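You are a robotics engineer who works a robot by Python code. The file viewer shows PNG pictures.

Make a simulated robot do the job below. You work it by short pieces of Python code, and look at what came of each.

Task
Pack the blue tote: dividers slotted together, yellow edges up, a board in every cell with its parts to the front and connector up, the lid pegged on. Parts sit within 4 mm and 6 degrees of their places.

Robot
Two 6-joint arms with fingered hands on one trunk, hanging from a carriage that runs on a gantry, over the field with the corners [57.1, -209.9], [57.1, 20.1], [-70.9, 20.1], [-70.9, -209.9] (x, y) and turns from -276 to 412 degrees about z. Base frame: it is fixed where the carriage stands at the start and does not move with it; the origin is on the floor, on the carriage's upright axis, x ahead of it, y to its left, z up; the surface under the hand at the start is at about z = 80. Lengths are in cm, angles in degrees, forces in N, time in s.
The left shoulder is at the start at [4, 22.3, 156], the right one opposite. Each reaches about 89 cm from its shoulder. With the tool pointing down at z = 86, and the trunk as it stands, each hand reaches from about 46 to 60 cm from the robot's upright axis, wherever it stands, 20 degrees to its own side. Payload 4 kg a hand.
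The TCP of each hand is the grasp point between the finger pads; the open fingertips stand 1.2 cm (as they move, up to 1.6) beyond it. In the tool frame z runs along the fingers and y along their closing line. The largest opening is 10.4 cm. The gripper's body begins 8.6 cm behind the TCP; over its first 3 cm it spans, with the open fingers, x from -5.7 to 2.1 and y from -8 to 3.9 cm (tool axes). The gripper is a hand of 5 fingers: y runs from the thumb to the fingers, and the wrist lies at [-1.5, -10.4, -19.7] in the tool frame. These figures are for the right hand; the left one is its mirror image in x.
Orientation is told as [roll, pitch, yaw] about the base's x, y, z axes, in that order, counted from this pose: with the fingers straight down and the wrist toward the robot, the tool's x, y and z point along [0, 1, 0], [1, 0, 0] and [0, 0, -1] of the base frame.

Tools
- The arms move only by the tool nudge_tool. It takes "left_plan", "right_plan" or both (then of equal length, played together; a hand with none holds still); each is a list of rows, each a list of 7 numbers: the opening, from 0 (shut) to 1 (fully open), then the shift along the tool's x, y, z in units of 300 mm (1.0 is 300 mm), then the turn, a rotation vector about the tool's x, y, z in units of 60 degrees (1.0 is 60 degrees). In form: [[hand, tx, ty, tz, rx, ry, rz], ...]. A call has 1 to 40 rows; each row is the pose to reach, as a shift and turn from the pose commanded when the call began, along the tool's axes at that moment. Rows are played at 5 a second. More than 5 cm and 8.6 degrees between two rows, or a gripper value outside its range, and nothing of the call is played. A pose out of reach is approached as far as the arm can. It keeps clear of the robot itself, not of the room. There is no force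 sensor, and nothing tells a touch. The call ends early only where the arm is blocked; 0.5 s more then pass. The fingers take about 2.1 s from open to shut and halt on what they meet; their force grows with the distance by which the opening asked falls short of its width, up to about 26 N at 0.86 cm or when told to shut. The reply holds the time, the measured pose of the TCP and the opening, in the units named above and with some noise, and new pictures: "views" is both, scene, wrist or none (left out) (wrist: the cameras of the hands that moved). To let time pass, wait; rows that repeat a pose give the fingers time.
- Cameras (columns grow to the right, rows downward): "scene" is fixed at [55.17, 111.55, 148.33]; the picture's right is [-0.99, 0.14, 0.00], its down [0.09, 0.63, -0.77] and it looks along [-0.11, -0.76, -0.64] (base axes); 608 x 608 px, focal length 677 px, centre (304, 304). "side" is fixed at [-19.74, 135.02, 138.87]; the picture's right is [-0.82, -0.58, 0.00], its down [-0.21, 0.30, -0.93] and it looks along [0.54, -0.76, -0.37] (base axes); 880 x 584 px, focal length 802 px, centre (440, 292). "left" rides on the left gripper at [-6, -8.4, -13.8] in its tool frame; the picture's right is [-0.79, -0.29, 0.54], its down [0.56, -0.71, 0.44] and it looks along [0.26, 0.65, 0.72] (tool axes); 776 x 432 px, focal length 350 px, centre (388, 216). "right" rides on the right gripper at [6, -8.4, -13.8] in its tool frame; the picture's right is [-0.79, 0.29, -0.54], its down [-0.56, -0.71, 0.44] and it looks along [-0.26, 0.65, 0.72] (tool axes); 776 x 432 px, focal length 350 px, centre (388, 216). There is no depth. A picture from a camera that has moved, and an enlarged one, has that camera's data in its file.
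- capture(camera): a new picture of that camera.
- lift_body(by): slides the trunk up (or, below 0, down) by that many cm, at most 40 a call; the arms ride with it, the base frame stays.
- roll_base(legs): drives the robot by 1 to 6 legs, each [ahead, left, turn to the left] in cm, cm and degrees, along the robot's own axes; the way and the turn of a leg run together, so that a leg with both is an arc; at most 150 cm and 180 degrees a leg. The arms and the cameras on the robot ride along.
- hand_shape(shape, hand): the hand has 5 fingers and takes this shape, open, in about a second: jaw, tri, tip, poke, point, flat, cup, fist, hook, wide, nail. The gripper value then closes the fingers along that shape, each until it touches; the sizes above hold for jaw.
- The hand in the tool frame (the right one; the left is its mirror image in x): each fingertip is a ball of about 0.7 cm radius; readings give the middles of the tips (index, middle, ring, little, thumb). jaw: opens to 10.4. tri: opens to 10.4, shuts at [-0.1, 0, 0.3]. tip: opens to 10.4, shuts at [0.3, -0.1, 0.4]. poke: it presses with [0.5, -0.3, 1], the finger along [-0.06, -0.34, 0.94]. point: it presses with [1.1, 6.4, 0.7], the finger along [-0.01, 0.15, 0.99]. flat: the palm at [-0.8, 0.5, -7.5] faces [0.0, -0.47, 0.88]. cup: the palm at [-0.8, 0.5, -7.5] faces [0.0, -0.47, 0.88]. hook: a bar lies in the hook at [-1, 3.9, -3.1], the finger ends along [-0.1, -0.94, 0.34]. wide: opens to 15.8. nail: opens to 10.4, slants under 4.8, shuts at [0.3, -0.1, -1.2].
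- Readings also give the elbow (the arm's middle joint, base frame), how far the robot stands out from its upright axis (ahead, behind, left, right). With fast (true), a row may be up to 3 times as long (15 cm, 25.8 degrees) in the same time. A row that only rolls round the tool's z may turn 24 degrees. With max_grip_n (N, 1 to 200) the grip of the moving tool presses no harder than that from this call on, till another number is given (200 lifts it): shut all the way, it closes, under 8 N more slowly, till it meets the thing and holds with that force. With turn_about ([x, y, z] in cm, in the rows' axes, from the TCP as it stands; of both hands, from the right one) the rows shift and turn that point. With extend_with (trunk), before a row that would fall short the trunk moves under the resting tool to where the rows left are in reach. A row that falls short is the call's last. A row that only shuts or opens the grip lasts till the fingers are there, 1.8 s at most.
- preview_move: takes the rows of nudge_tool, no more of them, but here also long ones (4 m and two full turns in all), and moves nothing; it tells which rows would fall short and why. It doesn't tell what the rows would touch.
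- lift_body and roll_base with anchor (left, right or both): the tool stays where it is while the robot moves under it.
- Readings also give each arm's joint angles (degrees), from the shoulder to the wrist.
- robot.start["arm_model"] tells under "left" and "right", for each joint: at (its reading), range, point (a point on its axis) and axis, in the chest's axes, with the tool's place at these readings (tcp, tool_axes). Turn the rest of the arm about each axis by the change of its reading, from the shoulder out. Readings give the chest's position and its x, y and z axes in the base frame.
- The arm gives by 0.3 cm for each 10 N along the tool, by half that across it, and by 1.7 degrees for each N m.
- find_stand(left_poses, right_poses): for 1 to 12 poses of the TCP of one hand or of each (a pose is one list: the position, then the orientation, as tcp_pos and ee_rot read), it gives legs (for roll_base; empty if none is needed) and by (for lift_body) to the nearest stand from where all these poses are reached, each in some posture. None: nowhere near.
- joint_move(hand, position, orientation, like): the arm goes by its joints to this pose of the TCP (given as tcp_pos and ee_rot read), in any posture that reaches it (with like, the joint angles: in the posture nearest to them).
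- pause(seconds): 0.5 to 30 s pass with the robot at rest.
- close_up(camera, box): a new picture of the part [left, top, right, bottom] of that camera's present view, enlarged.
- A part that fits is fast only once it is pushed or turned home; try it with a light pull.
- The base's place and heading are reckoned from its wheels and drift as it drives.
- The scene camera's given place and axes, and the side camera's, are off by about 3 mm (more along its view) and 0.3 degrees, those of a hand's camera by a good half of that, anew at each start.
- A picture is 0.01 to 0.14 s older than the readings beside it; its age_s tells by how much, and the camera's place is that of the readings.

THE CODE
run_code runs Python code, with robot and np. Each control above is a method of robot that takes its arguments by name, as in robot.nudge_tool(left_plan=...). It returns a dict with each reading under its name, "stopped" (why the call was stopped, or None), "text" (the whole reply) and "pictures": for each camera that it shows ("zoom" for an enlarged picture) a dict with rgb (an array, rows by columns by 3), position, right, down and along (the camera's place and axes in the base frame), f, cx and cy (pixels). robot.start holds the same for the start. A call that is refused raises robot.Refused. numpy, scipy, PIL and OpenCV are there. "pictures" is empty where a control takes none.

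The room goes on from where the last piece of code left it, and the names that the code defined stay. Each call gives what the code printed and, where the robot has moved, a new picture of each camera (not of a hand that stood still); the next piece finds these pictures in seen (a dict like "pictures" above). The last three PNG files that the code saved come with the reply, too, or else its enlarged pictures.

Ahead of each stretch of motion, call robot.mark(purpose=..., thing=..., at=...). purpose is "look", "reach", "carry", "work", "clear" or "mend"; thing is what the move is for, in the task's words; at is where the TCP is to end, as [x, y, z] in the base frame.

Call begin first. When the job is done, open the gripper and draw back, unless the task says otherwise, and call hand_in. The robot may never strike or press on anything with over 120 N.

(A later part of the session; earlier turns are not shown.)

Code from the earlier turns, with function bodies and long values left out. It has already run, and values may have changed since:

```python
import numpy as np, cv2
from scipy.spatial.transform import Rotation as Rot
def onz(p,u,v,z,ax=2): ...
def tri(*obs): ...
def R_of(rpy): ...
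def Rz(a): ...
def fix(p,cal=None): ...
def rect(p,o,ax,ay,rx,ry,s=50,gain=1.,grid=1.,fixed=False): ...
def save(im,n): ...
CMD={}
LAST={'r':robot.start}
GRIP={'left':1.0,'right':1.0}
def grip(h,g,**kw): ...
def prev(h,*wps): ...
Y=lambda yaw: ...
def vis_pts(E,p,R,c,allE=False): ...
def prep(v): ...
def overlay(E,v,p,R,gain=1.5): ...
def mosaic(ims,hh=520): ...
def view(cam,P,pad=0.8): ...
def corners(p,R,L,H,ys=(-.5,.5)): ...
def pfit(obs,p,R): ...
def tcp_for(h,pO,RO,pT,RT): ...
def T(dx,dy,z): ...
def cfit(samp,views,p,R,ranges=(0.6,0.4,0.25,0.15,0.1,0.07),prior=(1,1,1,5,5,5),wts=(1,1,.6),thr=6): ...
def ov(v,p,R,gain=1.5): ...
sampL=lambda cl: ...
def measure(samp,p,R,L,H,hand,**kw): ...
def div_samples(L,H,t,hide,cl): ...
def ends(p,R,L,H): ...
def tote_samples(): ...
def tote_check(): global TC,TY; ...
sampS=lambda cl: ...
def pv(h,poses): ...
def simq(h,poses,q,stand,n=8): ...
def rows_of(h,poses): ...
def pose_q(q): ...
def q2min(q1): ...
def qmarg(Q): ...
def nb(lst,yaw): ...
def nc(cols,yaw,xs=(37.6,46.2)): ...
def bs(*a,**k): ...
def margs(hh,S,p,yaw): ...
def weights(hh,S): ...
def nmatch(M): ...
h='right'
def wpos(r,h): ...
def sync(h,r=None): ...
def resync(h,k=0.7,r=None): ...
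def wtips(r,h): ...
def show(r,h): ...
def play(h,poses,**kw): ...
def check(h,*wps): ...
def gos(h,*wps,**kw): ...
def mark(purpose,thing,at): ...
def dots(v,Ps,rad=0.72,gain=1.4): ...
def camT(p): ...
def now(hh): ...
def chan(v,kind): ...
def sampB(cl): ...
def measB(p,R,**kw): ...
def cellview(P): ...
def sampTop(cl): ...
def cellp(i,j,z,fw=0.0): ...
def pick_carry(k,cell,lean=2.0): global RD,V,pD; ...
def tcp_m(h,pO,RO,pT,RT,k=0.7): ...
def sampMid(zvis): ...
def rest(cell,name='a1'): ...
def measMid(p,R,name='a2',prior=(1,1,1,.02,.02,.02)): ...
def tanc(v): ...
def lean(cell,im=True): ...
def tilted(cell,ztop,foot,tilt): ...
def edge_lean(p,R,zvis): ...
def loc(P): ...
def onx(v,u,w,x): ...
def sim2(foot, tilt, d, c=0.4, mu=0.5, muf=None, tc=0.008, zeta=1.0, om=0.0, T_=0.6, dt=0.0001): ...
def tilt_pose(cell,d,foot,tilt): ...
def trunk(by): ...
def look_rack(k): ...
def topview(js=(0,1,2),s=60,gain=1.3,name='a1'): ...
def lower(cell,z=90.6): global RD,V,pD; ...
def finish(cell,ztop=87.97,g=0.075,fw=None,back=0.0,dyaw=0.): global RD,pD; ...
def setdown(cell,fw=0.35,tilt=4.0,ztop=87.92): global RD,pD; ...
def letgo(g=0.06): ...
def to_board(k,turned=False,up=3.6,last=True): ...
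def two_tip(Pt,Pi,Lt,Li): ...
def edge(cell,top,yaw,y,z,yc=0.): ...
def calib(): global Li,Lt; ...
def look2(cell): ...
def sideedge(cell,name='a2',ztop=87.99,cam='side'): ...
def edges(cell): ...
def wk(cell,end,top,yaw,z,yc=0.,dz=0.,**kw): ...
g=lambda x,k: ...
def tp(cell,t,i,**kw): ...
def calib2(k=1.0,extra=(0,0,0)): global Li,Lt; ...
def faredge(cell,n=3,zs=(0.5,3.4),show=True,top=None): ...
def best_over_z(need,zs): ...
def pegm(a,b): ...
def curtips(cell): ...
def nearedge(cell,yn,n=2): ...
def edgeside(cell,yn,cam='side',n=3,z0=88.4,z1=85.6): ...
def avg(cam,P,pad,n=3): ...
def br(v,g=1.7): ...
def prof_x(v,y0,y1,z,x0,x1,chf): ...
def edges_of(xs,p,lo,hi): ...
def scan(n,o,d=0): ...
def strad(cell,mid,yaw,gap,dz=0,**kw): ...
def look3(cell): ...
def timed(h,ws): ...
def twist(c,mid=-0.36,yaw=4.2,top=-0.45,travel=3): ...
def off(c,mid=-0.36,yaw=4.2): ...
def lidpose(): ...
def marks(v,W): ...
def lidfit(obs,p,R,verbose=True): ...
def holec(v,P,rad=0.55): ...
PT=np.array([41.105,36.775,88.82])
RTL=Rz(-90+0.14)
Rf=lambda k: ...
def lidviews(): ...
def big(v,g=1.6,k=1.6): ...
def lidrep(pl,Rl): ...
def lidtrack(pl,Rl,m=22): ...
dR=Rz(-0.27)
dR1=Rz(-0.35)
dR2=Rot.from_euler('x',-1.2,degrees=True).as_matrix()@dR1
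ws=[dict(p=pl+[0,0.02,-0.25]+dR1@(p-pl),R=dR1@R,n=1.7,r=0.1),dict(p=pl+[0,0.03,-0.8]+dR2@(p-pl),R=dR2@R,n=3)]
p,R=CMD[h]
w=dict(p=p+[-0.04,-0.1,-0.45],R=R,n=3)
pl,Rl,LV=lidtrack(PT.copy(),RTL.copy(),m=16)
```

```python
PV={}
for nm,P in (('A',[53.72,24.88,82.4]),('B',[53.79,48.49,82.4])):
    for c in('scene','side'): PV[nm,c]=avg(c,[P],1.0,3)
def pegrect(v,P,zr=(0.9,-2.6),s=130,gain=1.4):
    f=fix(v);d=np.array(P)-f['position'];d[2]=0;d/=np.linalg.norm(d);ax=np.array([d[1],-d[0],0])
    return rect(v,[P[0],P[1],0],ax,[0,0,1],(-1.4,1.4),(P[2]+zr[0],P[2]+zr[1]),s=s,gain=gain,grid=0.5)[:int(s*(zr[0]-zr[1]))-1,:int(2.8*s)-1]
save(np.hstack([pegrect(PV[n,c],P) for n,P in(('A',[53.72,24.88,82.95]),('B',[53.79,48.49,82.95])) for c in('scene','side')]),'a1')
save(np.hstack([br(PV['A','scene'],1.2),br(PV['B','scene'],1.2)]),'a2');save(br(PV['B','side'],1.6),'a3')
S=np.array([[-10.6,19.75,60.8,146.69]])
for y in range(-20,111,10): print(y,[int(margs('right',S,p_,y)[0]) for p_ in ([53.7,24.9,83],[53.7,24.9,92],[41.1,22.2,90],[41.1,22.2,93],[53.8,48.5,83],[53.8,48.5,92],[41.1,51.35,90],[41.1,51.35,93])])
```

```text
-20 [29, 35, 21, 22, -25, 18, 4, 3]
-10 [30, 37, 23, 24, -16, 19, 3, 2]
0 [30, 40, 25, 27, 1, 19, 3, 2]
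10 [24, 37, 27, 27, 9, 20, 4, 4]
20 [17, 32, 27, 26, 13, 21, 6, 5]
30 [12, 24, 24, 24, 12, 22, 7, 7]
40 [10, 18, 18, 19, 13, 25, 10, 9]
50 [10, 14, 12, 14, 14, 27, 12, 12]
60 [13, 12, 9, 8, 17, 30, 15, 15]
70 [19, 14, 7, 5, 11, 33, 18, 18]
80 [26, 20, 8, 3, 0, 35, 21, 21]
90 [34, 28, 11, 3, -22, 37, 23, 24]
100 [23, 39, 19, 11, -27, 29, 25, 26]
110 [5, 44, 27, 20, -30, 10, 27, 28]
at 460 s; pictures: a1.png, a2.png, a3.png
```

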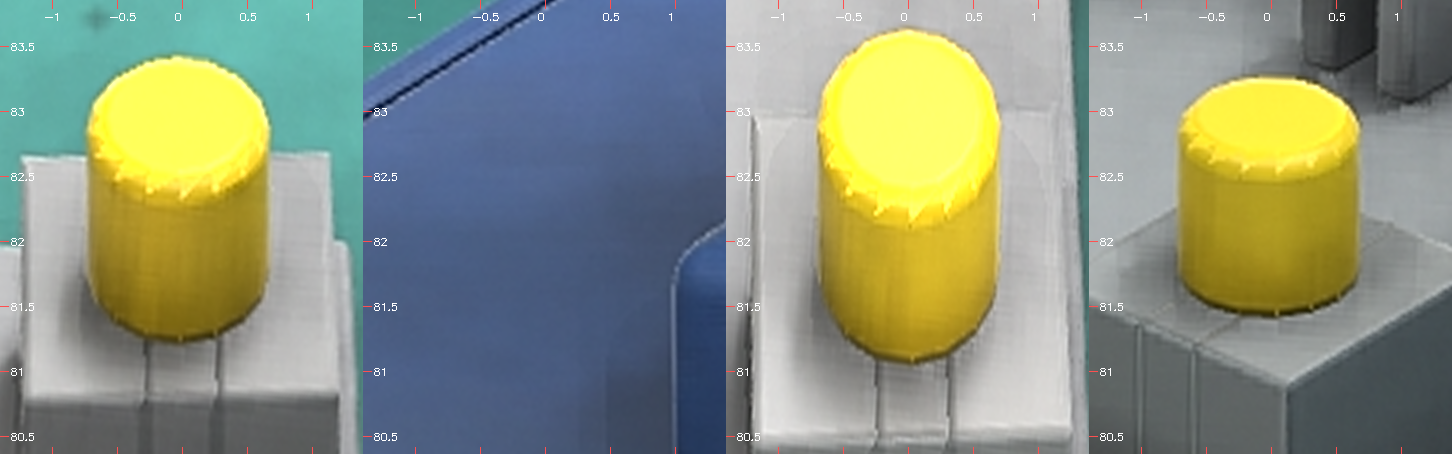

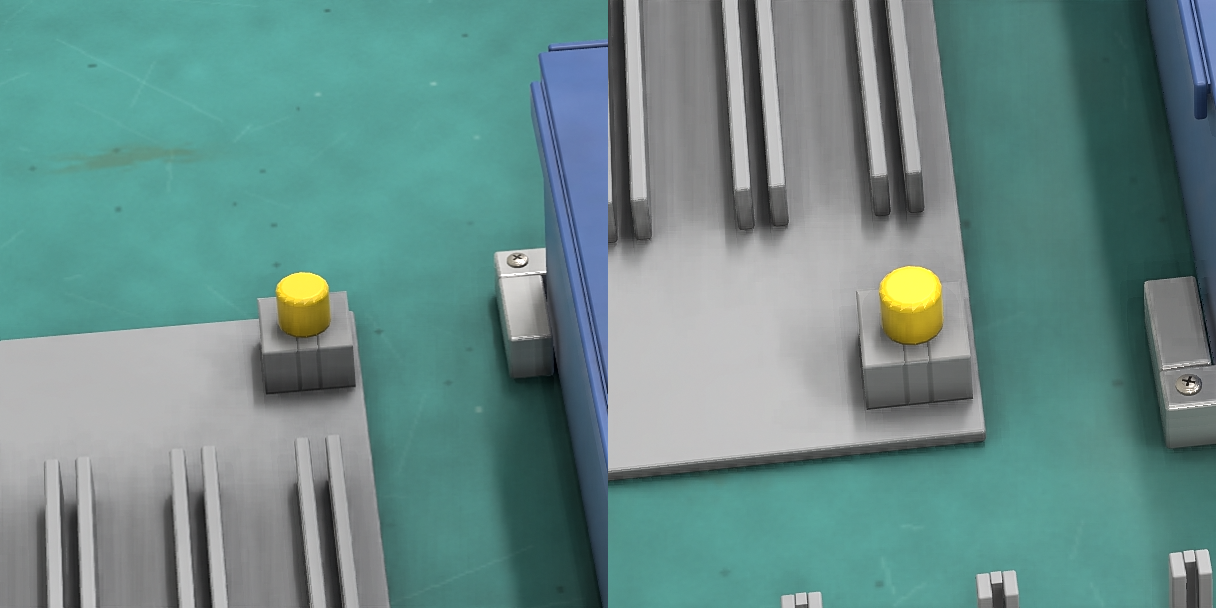

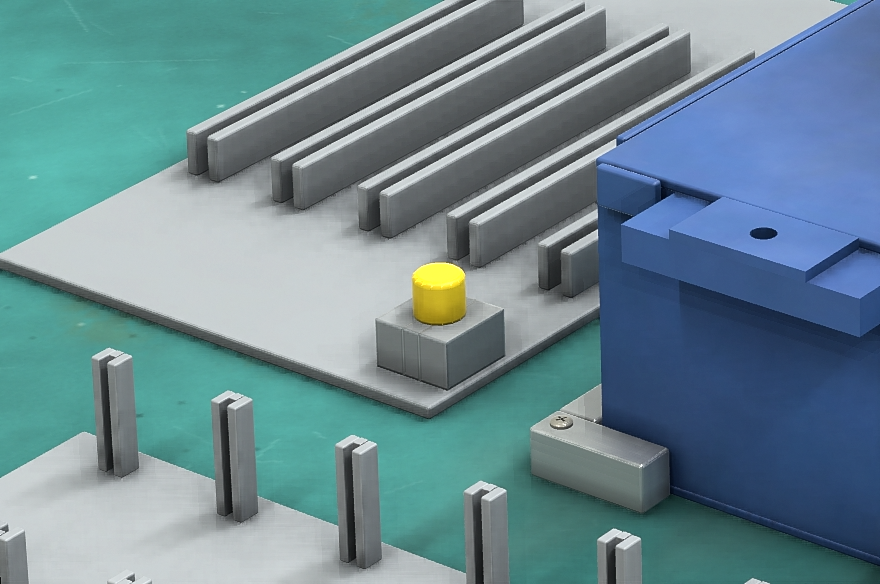

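```python
p,R=CMD[h]
mark('clear','lid',p+[0,0,3])
gos(h,dict(p=[41.39,36.73,90.82],v=0.2))
GRIP[h]=0.09
r=play(h,[(CMD[h][0],CMD[h][1],g) for g in (0.13,0.2,0.28)])
PEG_IN=np.array([-0.17,0.1,0.35]);PA=np.array([53.72,24.88,82.58]);PB=np.array([53.79,48.49,82.58])
RA=R_of([0,-4,24]);pA=PA-RA@PEG_IN
ws=[dict(p=CMD[h][0]+[0.1,0,2.4],g=0.3,v=1.2,r=0.8),dict(p=[50.5,27.5,93.6],R=R_of([0,-4,16]),v=3.5,r=3),dict(p=pA+[0,0,4.5],R=RA,v=3,r=1.5),dict(p=pA+[0,0,0.08],v=1.1)]
mark('reach','peg',pA);gos(h,*ws)
def pegsee(P,pad=3.2):
    r=LAST['r'];W=wtips(r,h)[[0,1,4]];print('tips rel',(W-P).round(2).tolist())
    V=[view(c,[P+[0,0,0.5]],pad) for c in('scene','side')];save(mosaic([dots(v,W) for v in V],584),'a1')
    v=view('right',[P],2.5);save(marks(v,np.array([P+[0,0,0.37]])),'a2')
pegsee(PA)
```

```text
t 460.9  pos [41.6  36.88 90.86] rot [-1.4, -3.8, 0.5] gap 0.92 chest 146.68 | cmd [41.39 36.73 90.82] [-1.7 -3.8  0.4] q [-6.9, 0.0, 0.0, 91.1, -38.7, -67.7, 69.8]
t 462.7  pos [41.47 36.84 90.67] rot [-1.4, -3.8, 0.5] gap 2.86 chest 146.69 | cmd [41.39 36.73 90.82] [-1.7 -3.8  0.4] q [-6.9, 0.0, 0.0, 90.9, -38.7, -67.5, 69.9]
t 466.0  pos [53.46 25.01 82.96] rot [-0.1, -3.9, 23.8] gap 3.08 chest 146.69 | cmd [53.54 24.98 83.  ] [ 0. -4. 24.] q [-14.4, 25.7, 0.0, 73.4, -10.8, -29.6, 58.2]
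tips rel [[1.46, 1.76, 0.09], [2.25, 0.15, 0.14], [-2.33, -0.79, -0.04]]
at 466 s; pictures: scene, right, side, a1.png, a2.png
```

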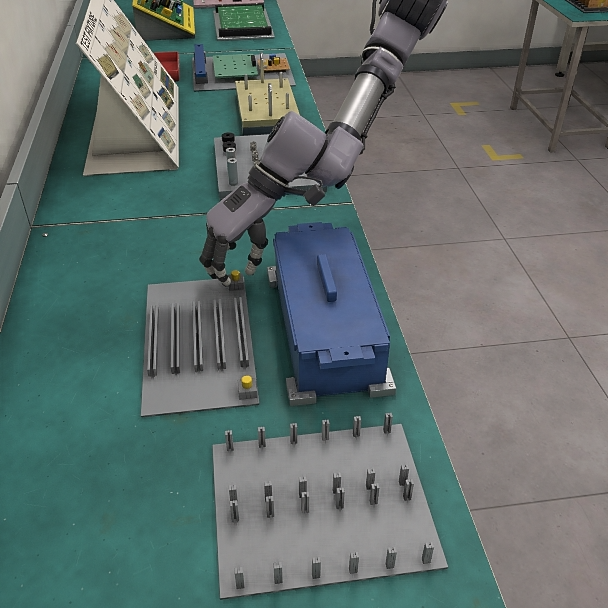

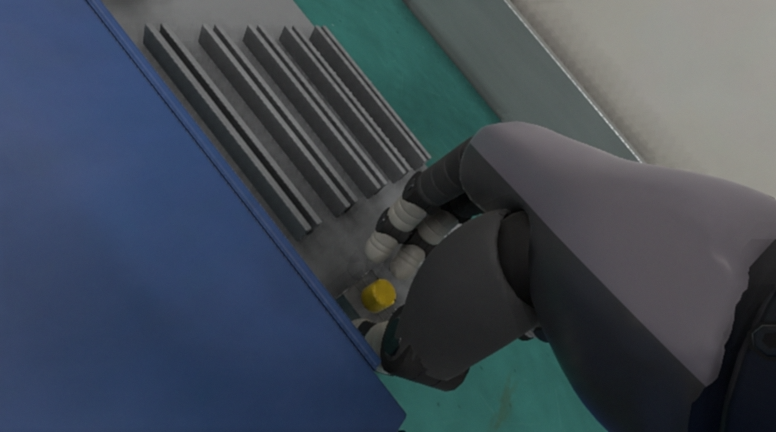

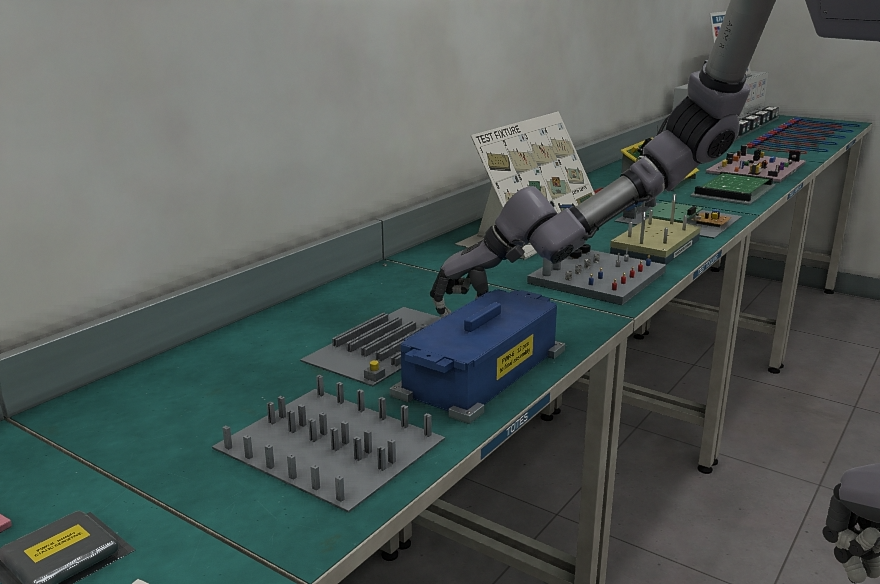

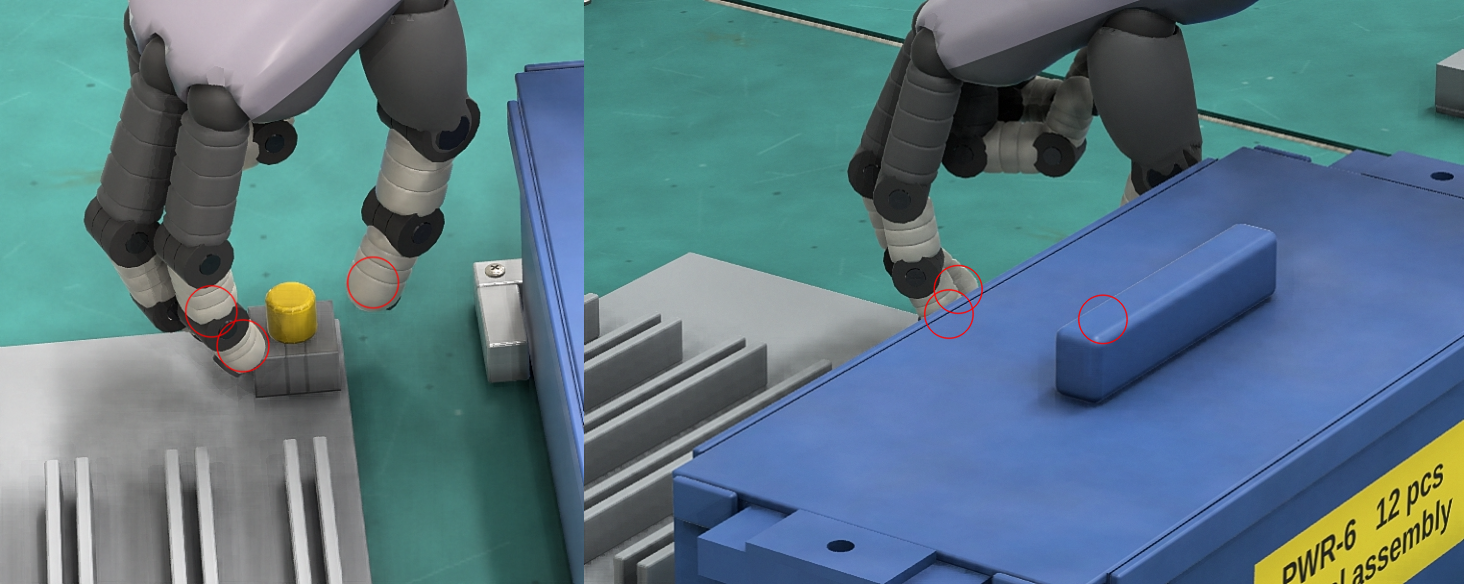

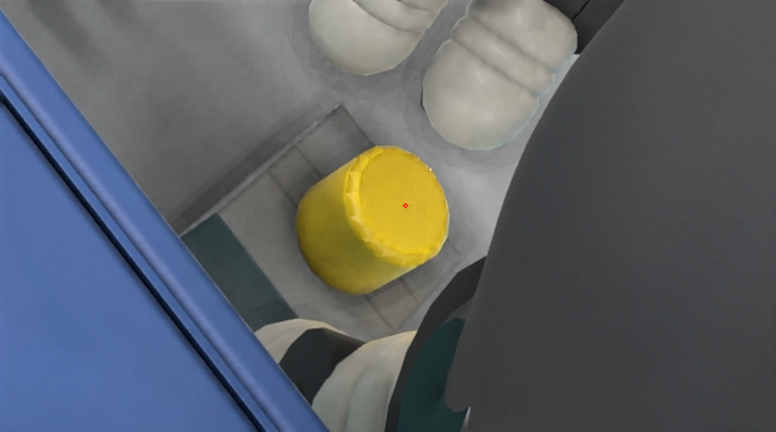

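```python
r=grip(h,0.0,max_grip_n=14);print(r['right_fingertips']);pegsee(PA)
HV={}
for sg in(-1,1):
    P=T(0,sg*14.58,88.82);vs=[avg(c,[P],1.0,3) for c in('scene','side')];ob=[holec(v,P,0.5) for v in vs];HV[sg]=vs;print(sg,tri(*ob),[onz(*o,88.82).round(3) for o in ob])
I=[rect(HV[sg][k],T(0,sg*14.58,88.82),[1,0,0],[0,1,0],(1.1,-1.1),(-1.1,1.1),s=160,gain=2.0,grid=0.5)[:350,:350] for sg in(-1,1) for k in(0,1)]
save(np.hstack(I),'a3');print(T(0,-14.58,0),T(0,14.58,0))
```

```text
t 467.7  pos [53.68 25.05 83.04] rot [-0.1, -3.9, 23.8] gap 0.15 chest 146.69 | cmd [53.54 24.98 83.  ] [ 0. -4. 24.] q [-14.4, 25.7, 0.0, 73.4, -10.9, -29.6, 58.2]
[[0.55, 0.72, 0.44], [-1.08, 0.84, 0.44], [-2.65, -0.68, -5.95], [-4.14, -1.01, -6.51], [0.03, -1.23, 0.35]]
tips rel [[0.42, 0.97, 0.07], [1.19, -0.47, 0.08], [-1.15, -0.29, 0.03]]
-1 (array([41.2 , 22.26, 88.83]), [0.0, 0.0]) [array([41.2 , 22.24, 88.82]), array([41.22, 22.23, 88.82])]
1 (array([41.09, 51.41, 88.83]), [0.01, 0.01]) [array([41.08, 51.38, 88.82]), array([41.1 , 51.4 , 88.82])]
[41.14 22.19  0.  ] [41.08 51.35  0.  ]
at 468 s; pictures: scene, right, side, a1.png, a2.png, a3.png
```

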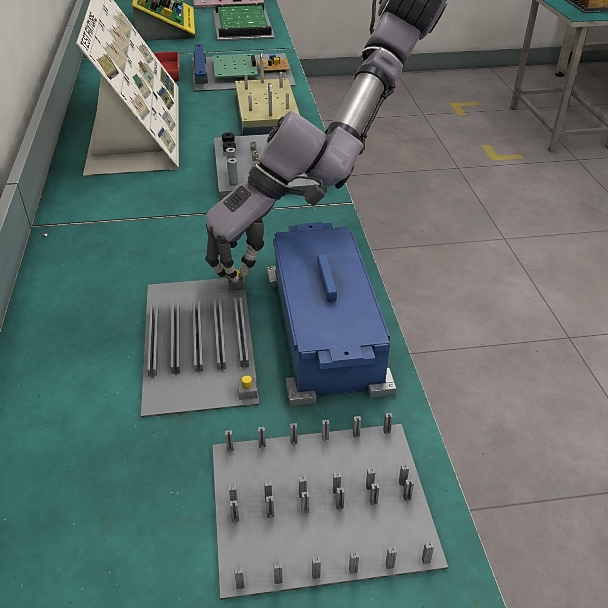

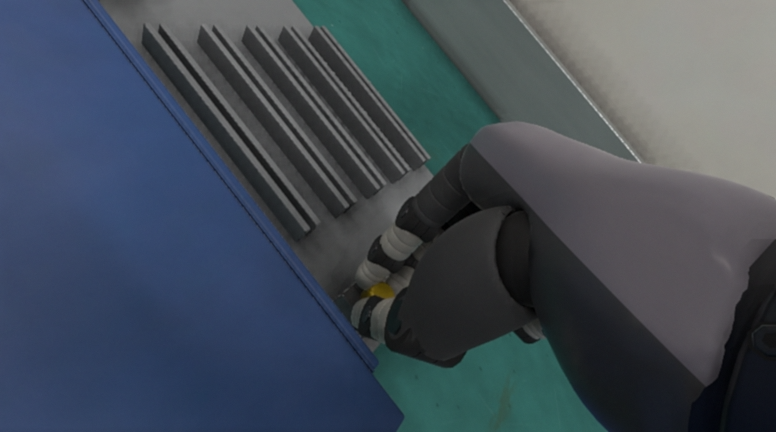

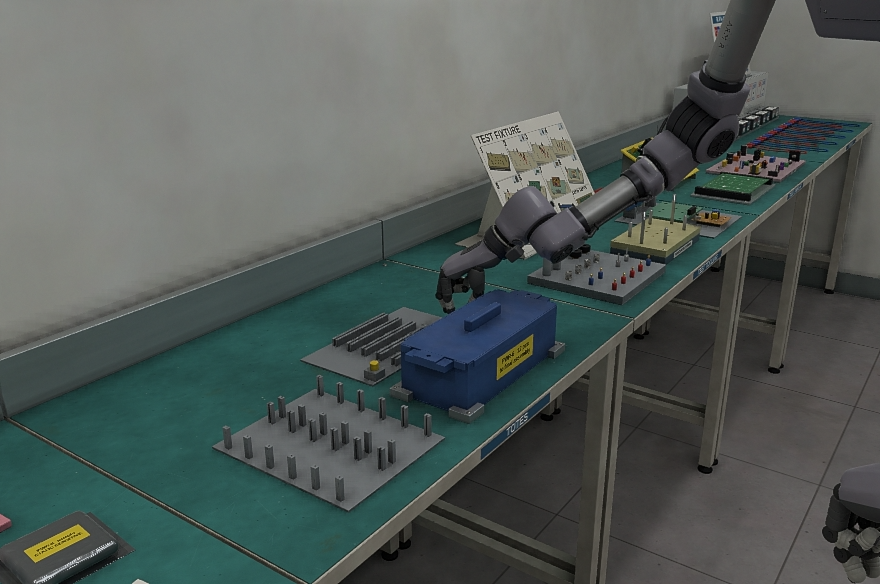

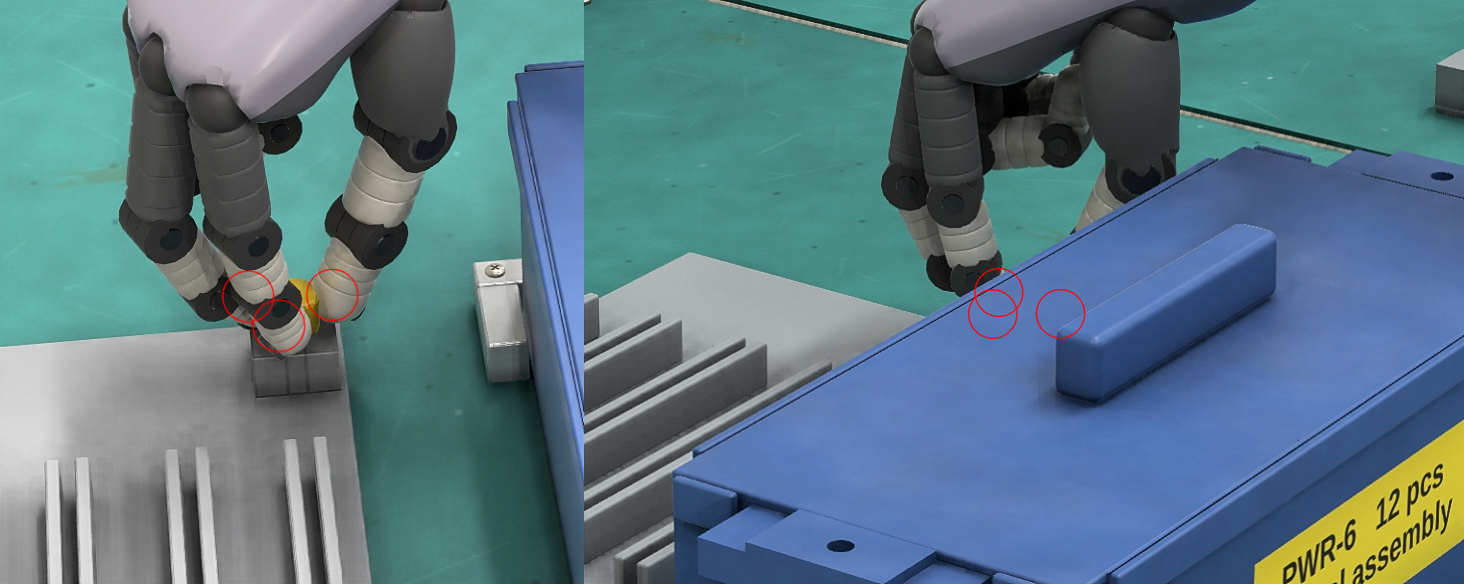

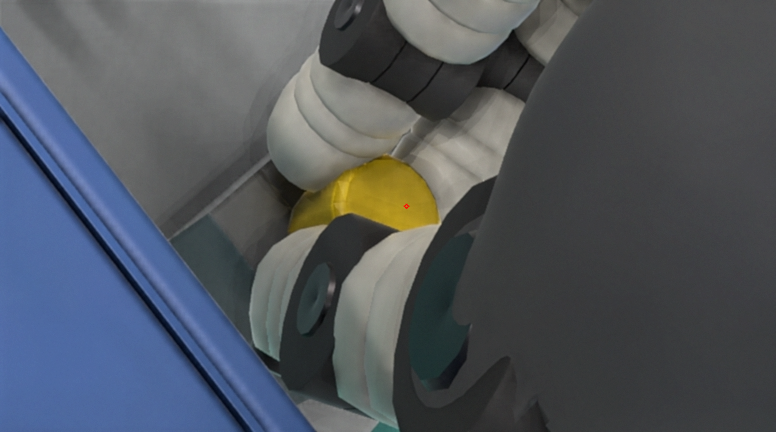

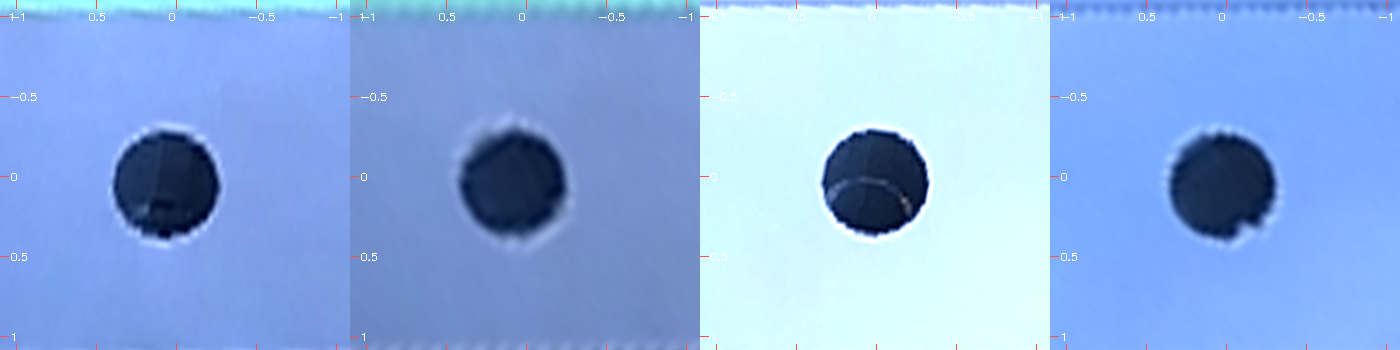

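```python
p,R=CMD[h];PEGL=R.T@(PA-p);print(PEGL)
HA=np.array([41.16,22.21,88.82]);HB=np.array([41.08,51.36,88.82])
RA2=Rz(-14)@R;tgt=HA+[0,0,0.83+1.4+0.7]-RA2@PEGL
mark('carry','peg',tgt)
ws=[dict(p=p+[0,0,1.7],v=0.55,r=0.3),dict(p=p+[-0.3,0,7.5],v=2.2,r=2.0),dict(p=[48,23.6,94.0],R=Rz(-7)@R,v=2.6,r=2.5),dict(p=tgt+[0,0,1.0],R=RA2,v=2.2,r=0.6),dict(p=tgt,v=0.7)]
gos(h,*ws);print(LAST['r']['right_fingertips'])
def pegview(H,z=1.6,gain=(1.5,2.0)):
    vs=[avg(c,[H+[0,0,z]],1.0,3) for c in('scene','side')];I=[]
    for v,g in zip(vs,gain):
        f=fix(v);d=H-f['position'];d[2]=0;d/=np.linalg.norm(d);ax=np.array([d[1],-d[0],0])
        im=rect(v,[H[0],H[1],0],ax,[0,0,1],(-2.4,2.4),(92.8,88.0),s=150,gain=g,grid=0.5)[:718,:718].copy()
        for yy in range(0,718,24): cv2.line(im,(360,yy),(360,yy+4),(255,0,0),1)
        I.append(im);print(v['cam'],'ax',ax.round(3))
    save(np.hstack(I),'a1');return vs
vs=pegview(HA);save(br(view('right',[HA+[0,0,1.5]],2.5),1.5),'a2')
```

```text
[-0.17  0.09  0.43]
t 471.0  pos [41.   22.53 92.17] rot [0.2, -4.3, 10.1] gap 0.22 chest 146.69 | cmd [41.01 22.36 92.17] [-0. -4. 10.] q [-33.9, 18.2, 0.0, 110.0, -25.5, -57.4, 74.4]
[[0.52, 0.6, 0.45], [-1.02, 0.79, 0.34], [-2.7, -0.45, -6.46], [-4.29, -0.73, -7.01], [-0.04, -1.27, 0.36]]
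scene ax [-0.99  0.16  0.  ]
side ax [-0.88 -0.48  0.  ]
at 471 s; pictures: scene, right, side, a1.png, a2.png
```

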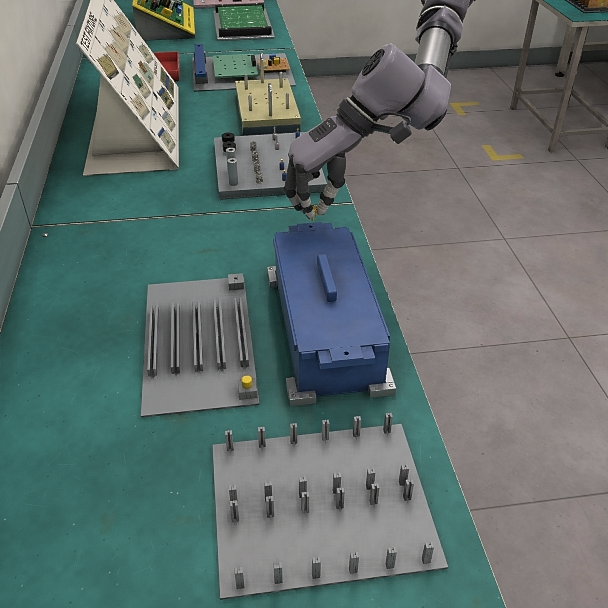

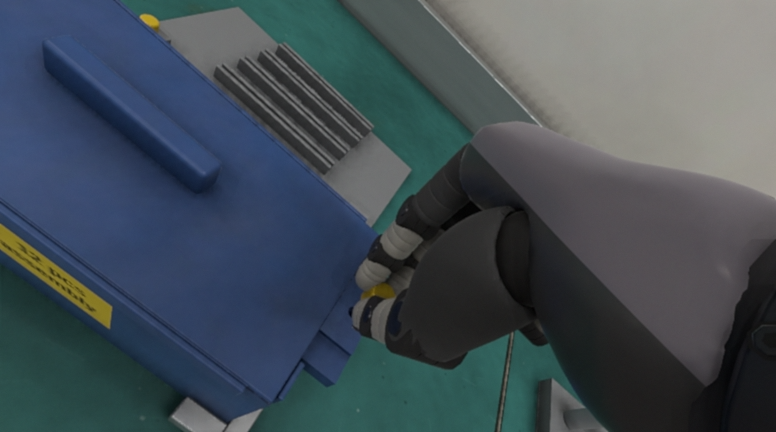

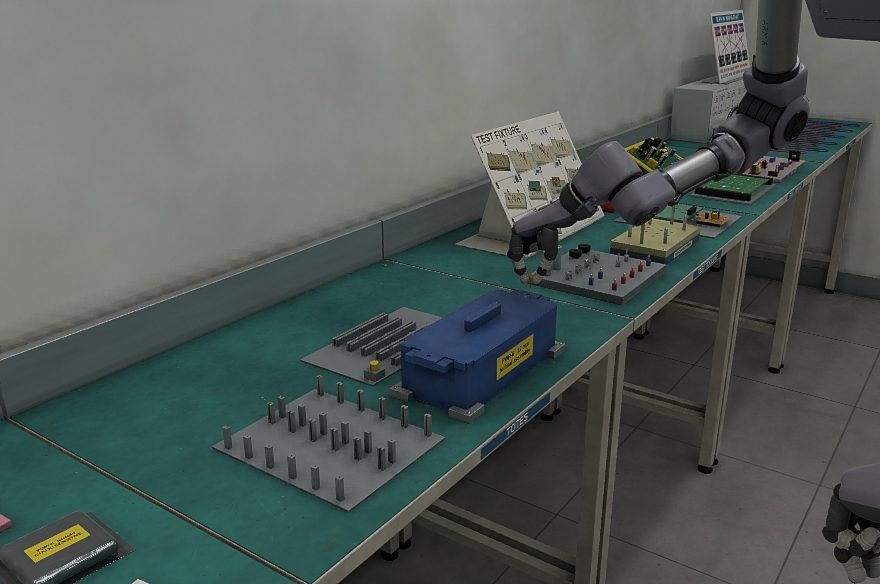

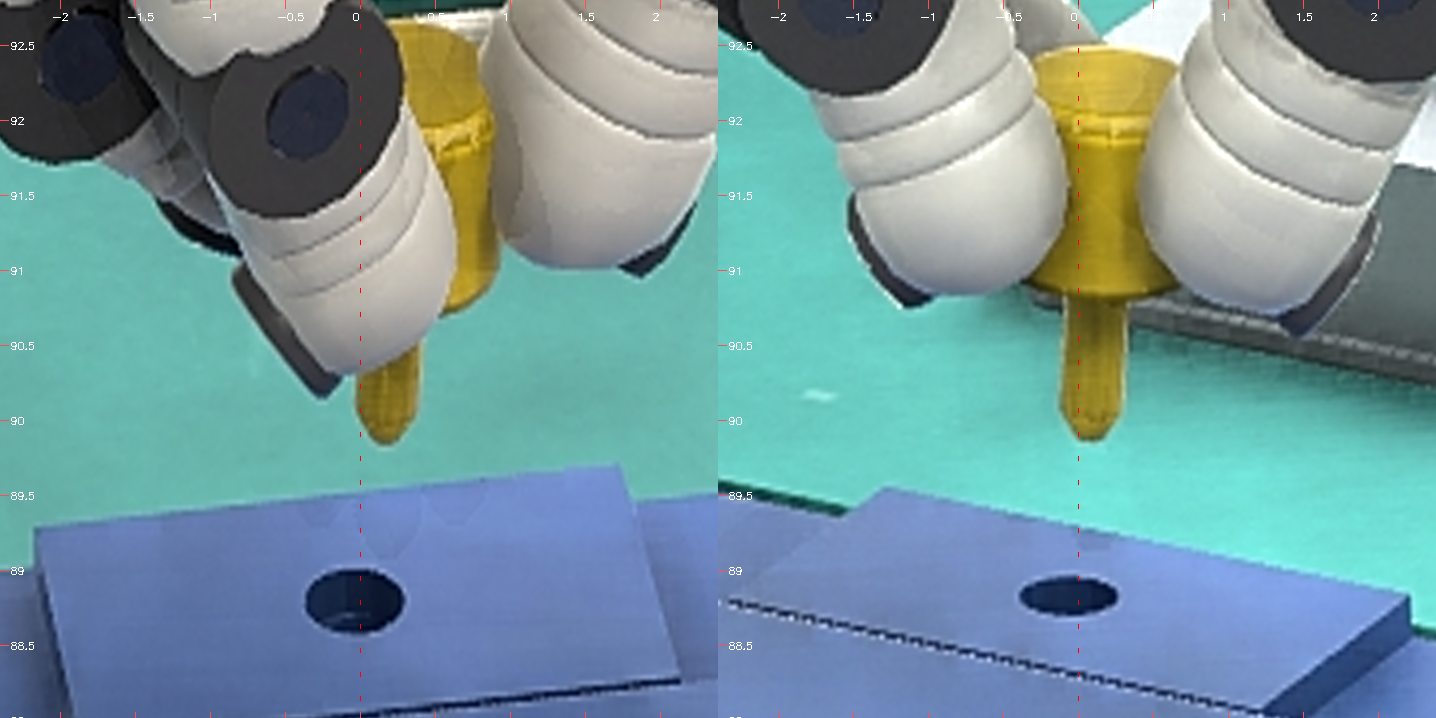

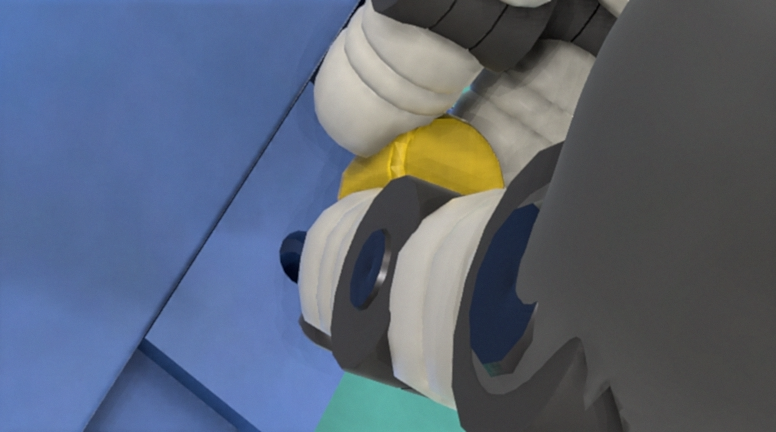

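```python
def pegsolve(H,a,b):
    A=[]
    for c in (vs[0],vs[1]):
        d=H-fix(c)['position'];d[2]=0;d/=np.linalg.norm(d);A.append([d[1],-d[0]])
    return np.linalg.solve(A,[a,b])
d=pegsolve(HA,0.17,0.08);t=pegsolve(HA,2.0,2.6);print(d,t)
tip=np.r_[HA[:2]+d,89.9];ax=np.r_[np.tan(np.radians(t)),1];ax/=np.linalg.norm(ax)
def upright(ax): return Rot.from_rotvec(np.cross(ax,[0,0,1])).as_matrix()
p,R=CMD[h];dR=upright(ax);w=dict(p=np.r_[HA[:2],88.98]+dR@(p-tip),R=dR@R,n=3)
mark('carry','peg',w['p']);gos(h,*timed(h,[w]));vs=pegview(HA,1.2)
```

```text
[-0.15  0.12] [-2.24 -1.33]
t 472.3  pos [41.34 22.33 91.06] rot [-1.0, -1.3, 10.1] gap 0.22 chest 146.69 | cmd [41.25 22.29 91.25] [-0.9 -1.6 10. ] q [-32.1, 19.1, 0.0, 108.4, -21.3, -58.9, 71.9]
scene ax [-0.99  0.16  0.  ]
side ax [-0.88 -0.48  0.  ]
at 472 s; pictures: scene, right, side, a1.png
```

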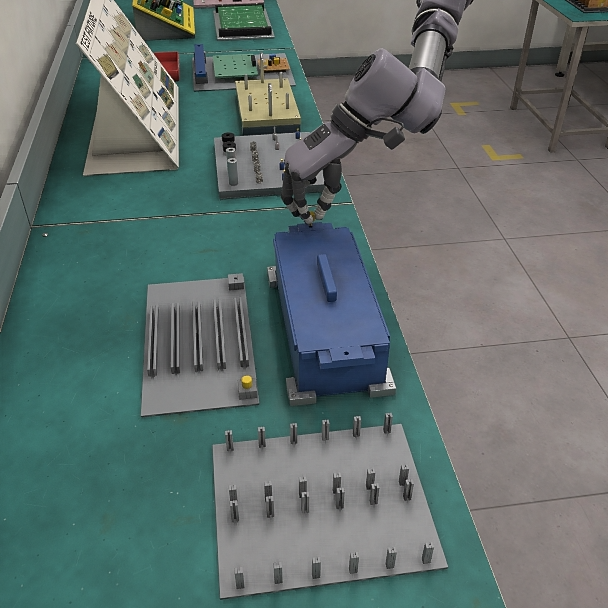

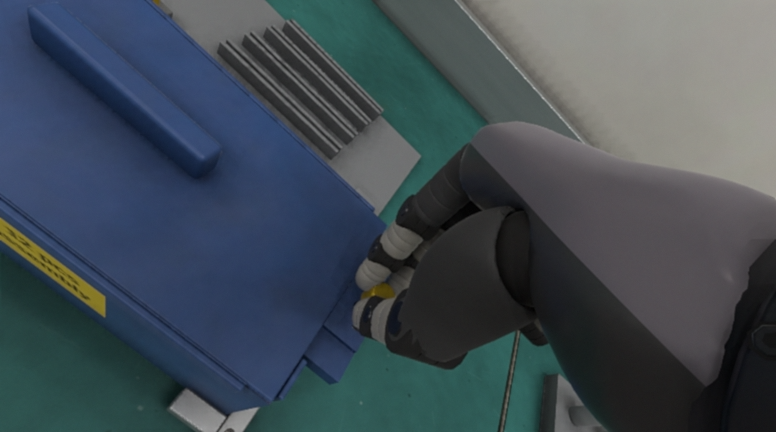

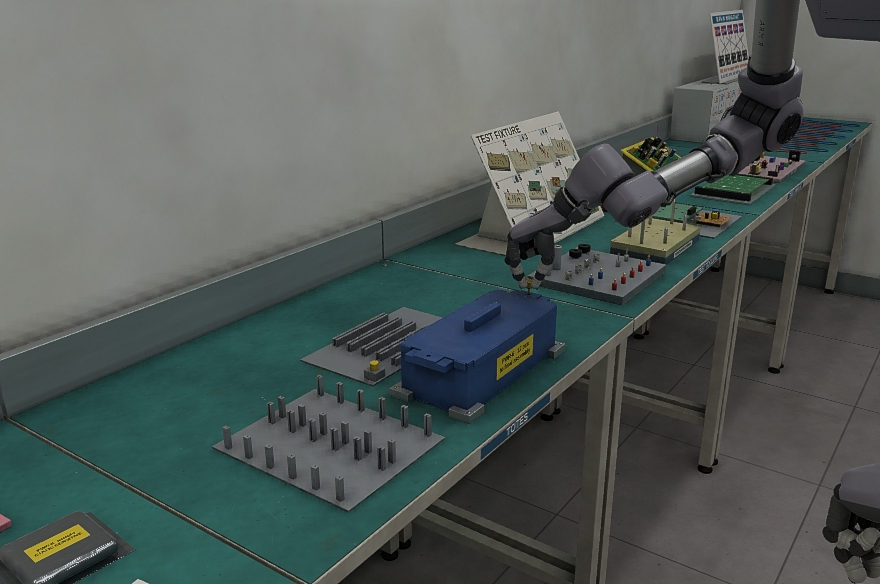

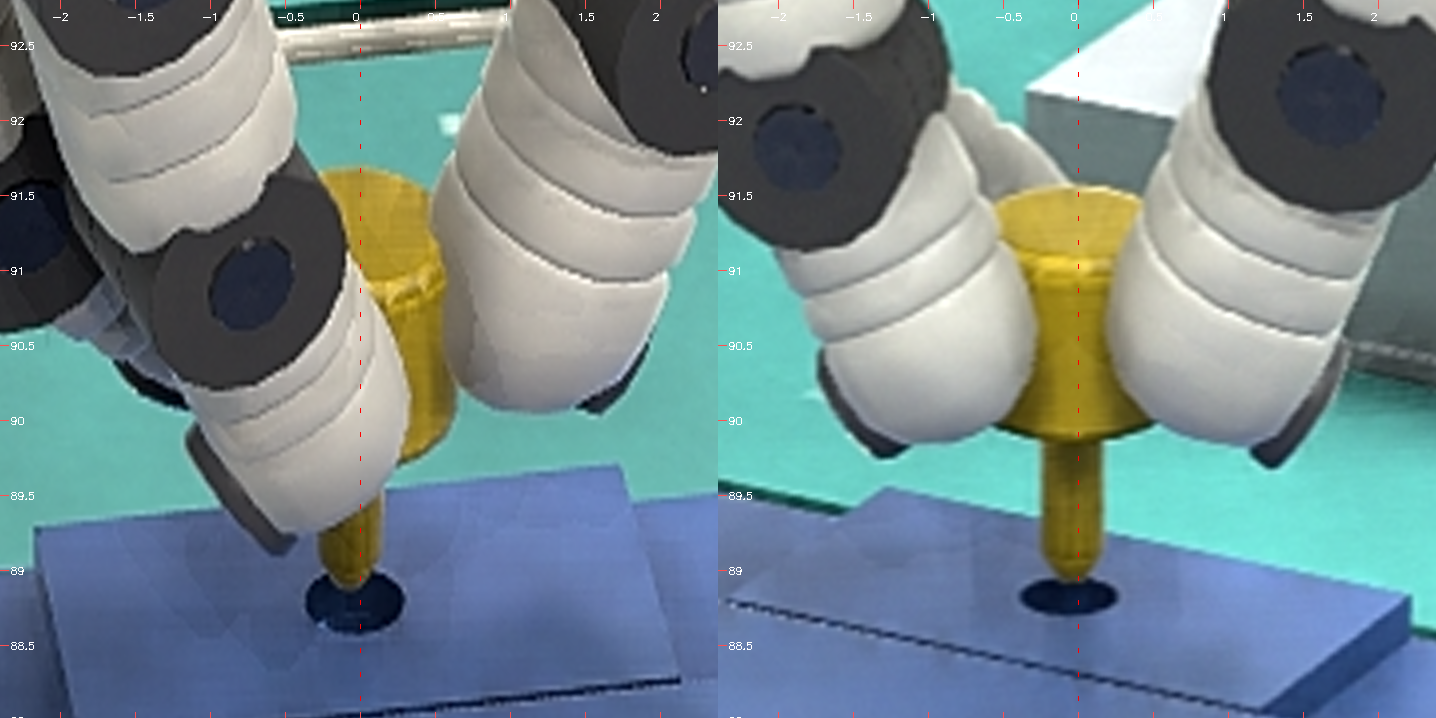

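```python
p,R=CMD[h]
ws=[dict(p=p+[-0.07,0.03,-0.4],n=2,r=0.1),dict(p=p+[-0.08,0.02,-1.36],n=4)]
mark('work','peg',ws[-1]['p']);gos(h,*timed(h,ws));vs=pegview(HA,1.0);print(LAST['r']['right_fingertips'])
```

```text
t 474.2  pos [41.33 22.38 90.09] rot [-1.0, -1.5, 10.3] gap 0.3 chest 146.7 | cmd [41.17 22.31 89.89] [-0.9 -1.6 10. ] q [-31.5, 18.1, 0.0, 106.3, -22.3, -57.3, 72.0]
scene ax [-0.99  0.16  0.  ]
side ax [-0.88 -0.48  0.  ]
[[0.63, 0.49, 0.38], [-1.02, 0.79, 0.34], [-2.7, -0.45, -6.46], [-4.29, -0.73, -7.01], [0.01, -1.28, 0.3]]
at 474 s; pictures: scene, right, side, a1.png
```

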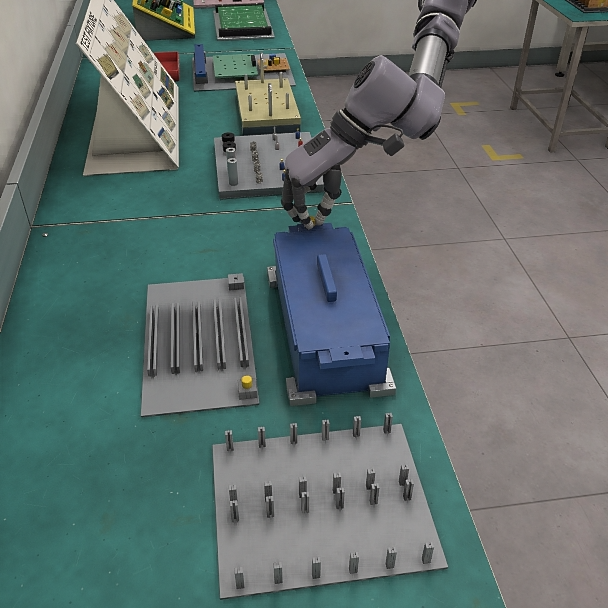

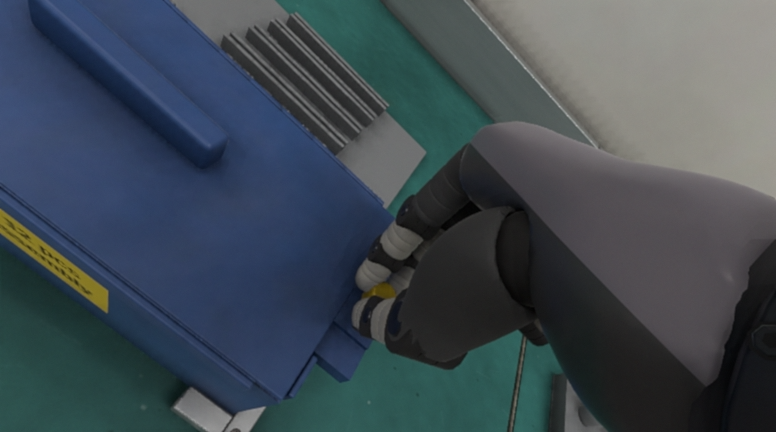

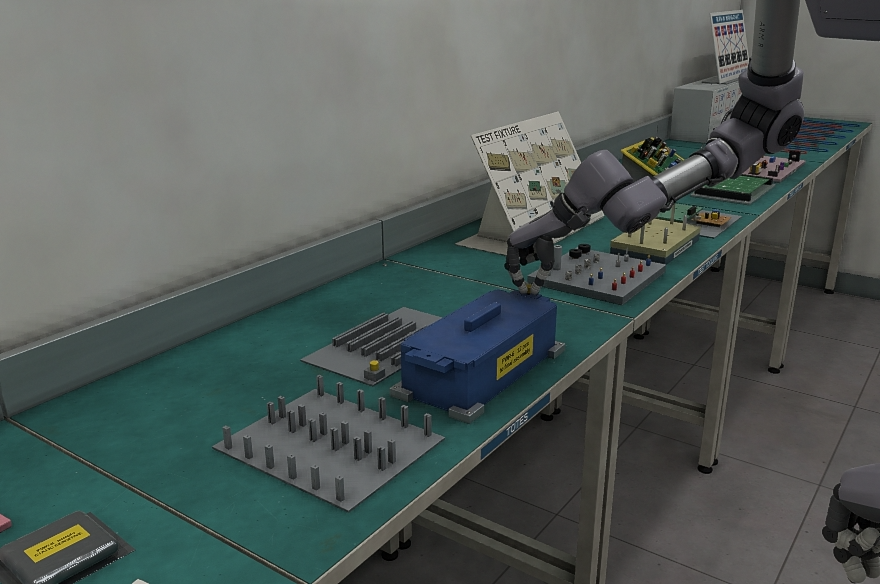

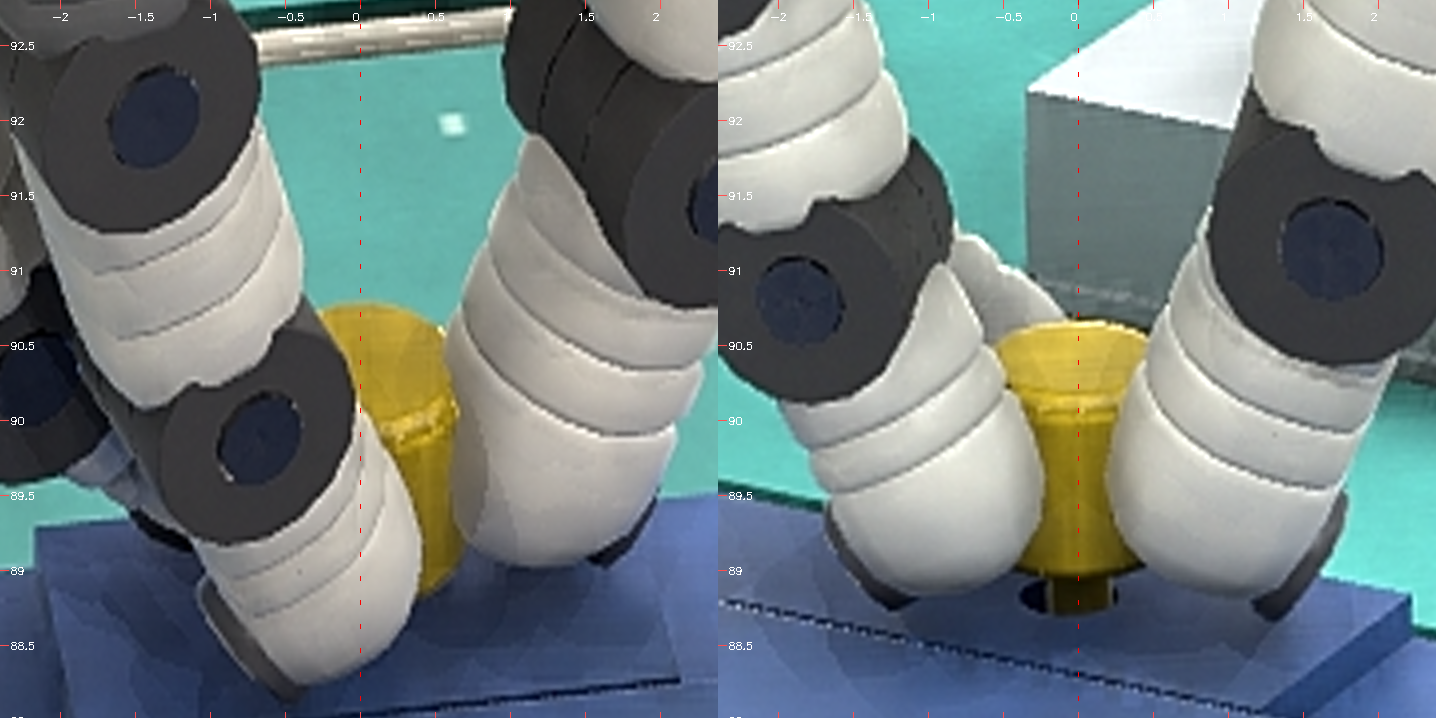

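```python
p,R=CMD[h];GRIP[h]=0.06
Rp=R_of([0,-3,10]);CL=np.array([-0.2,0.15,0.37]);HA2=np.array([41.14,22.20,0])
top=HA2+[0,0,90.42+0.59]-Rp@CL+[-0.05,0,0]
mark('work','peg',top)
ws=[dict(p=p+[0.06,0,0.35],g=0.2,n=3,r=0.02),dict(p=top+[0,0,0.75],R=Rp,g=0.2,n=3,r=0.2),dict(p=top+[0,0,0.5],g=0.0,n=3)]
gos(h,*timed(h,ws));vs=pegview(HA,1.5);print(LAST['r']['right_fingertips'],(wtips(LAST['r'],h)[[0,1,4]]-HA2).round(2))
```

```text
t 483.2  pos [40.89 22.41 91.69] rot [-0.3, -3.1, 10.0] gap 0.0 chest 146.69 | cmd [40.89 22.37 91.87] [-0. -3. 10.] q [-33.5, 18.5, 0.0, 109.7, -23.8, -58.0, 73.4]
scene ax [-0.99  0.16  0.  ]
side ax [-0.88 -0.48  0.  ]
[[0.65, 0.37, 0.48], [-1.07, 0.13, 0.32], [-2.72, -0.46, -6.36], [-4.28, -0.64, -6.93], [0.03, -0.26, 0.19]] [[ 0.03  0.92 91.23]
 [ 0.08 -0.82 91.38]
 [-0.5   0.2  91.49]]
at 489 s; pictures: scene, right, side, a1.png
```

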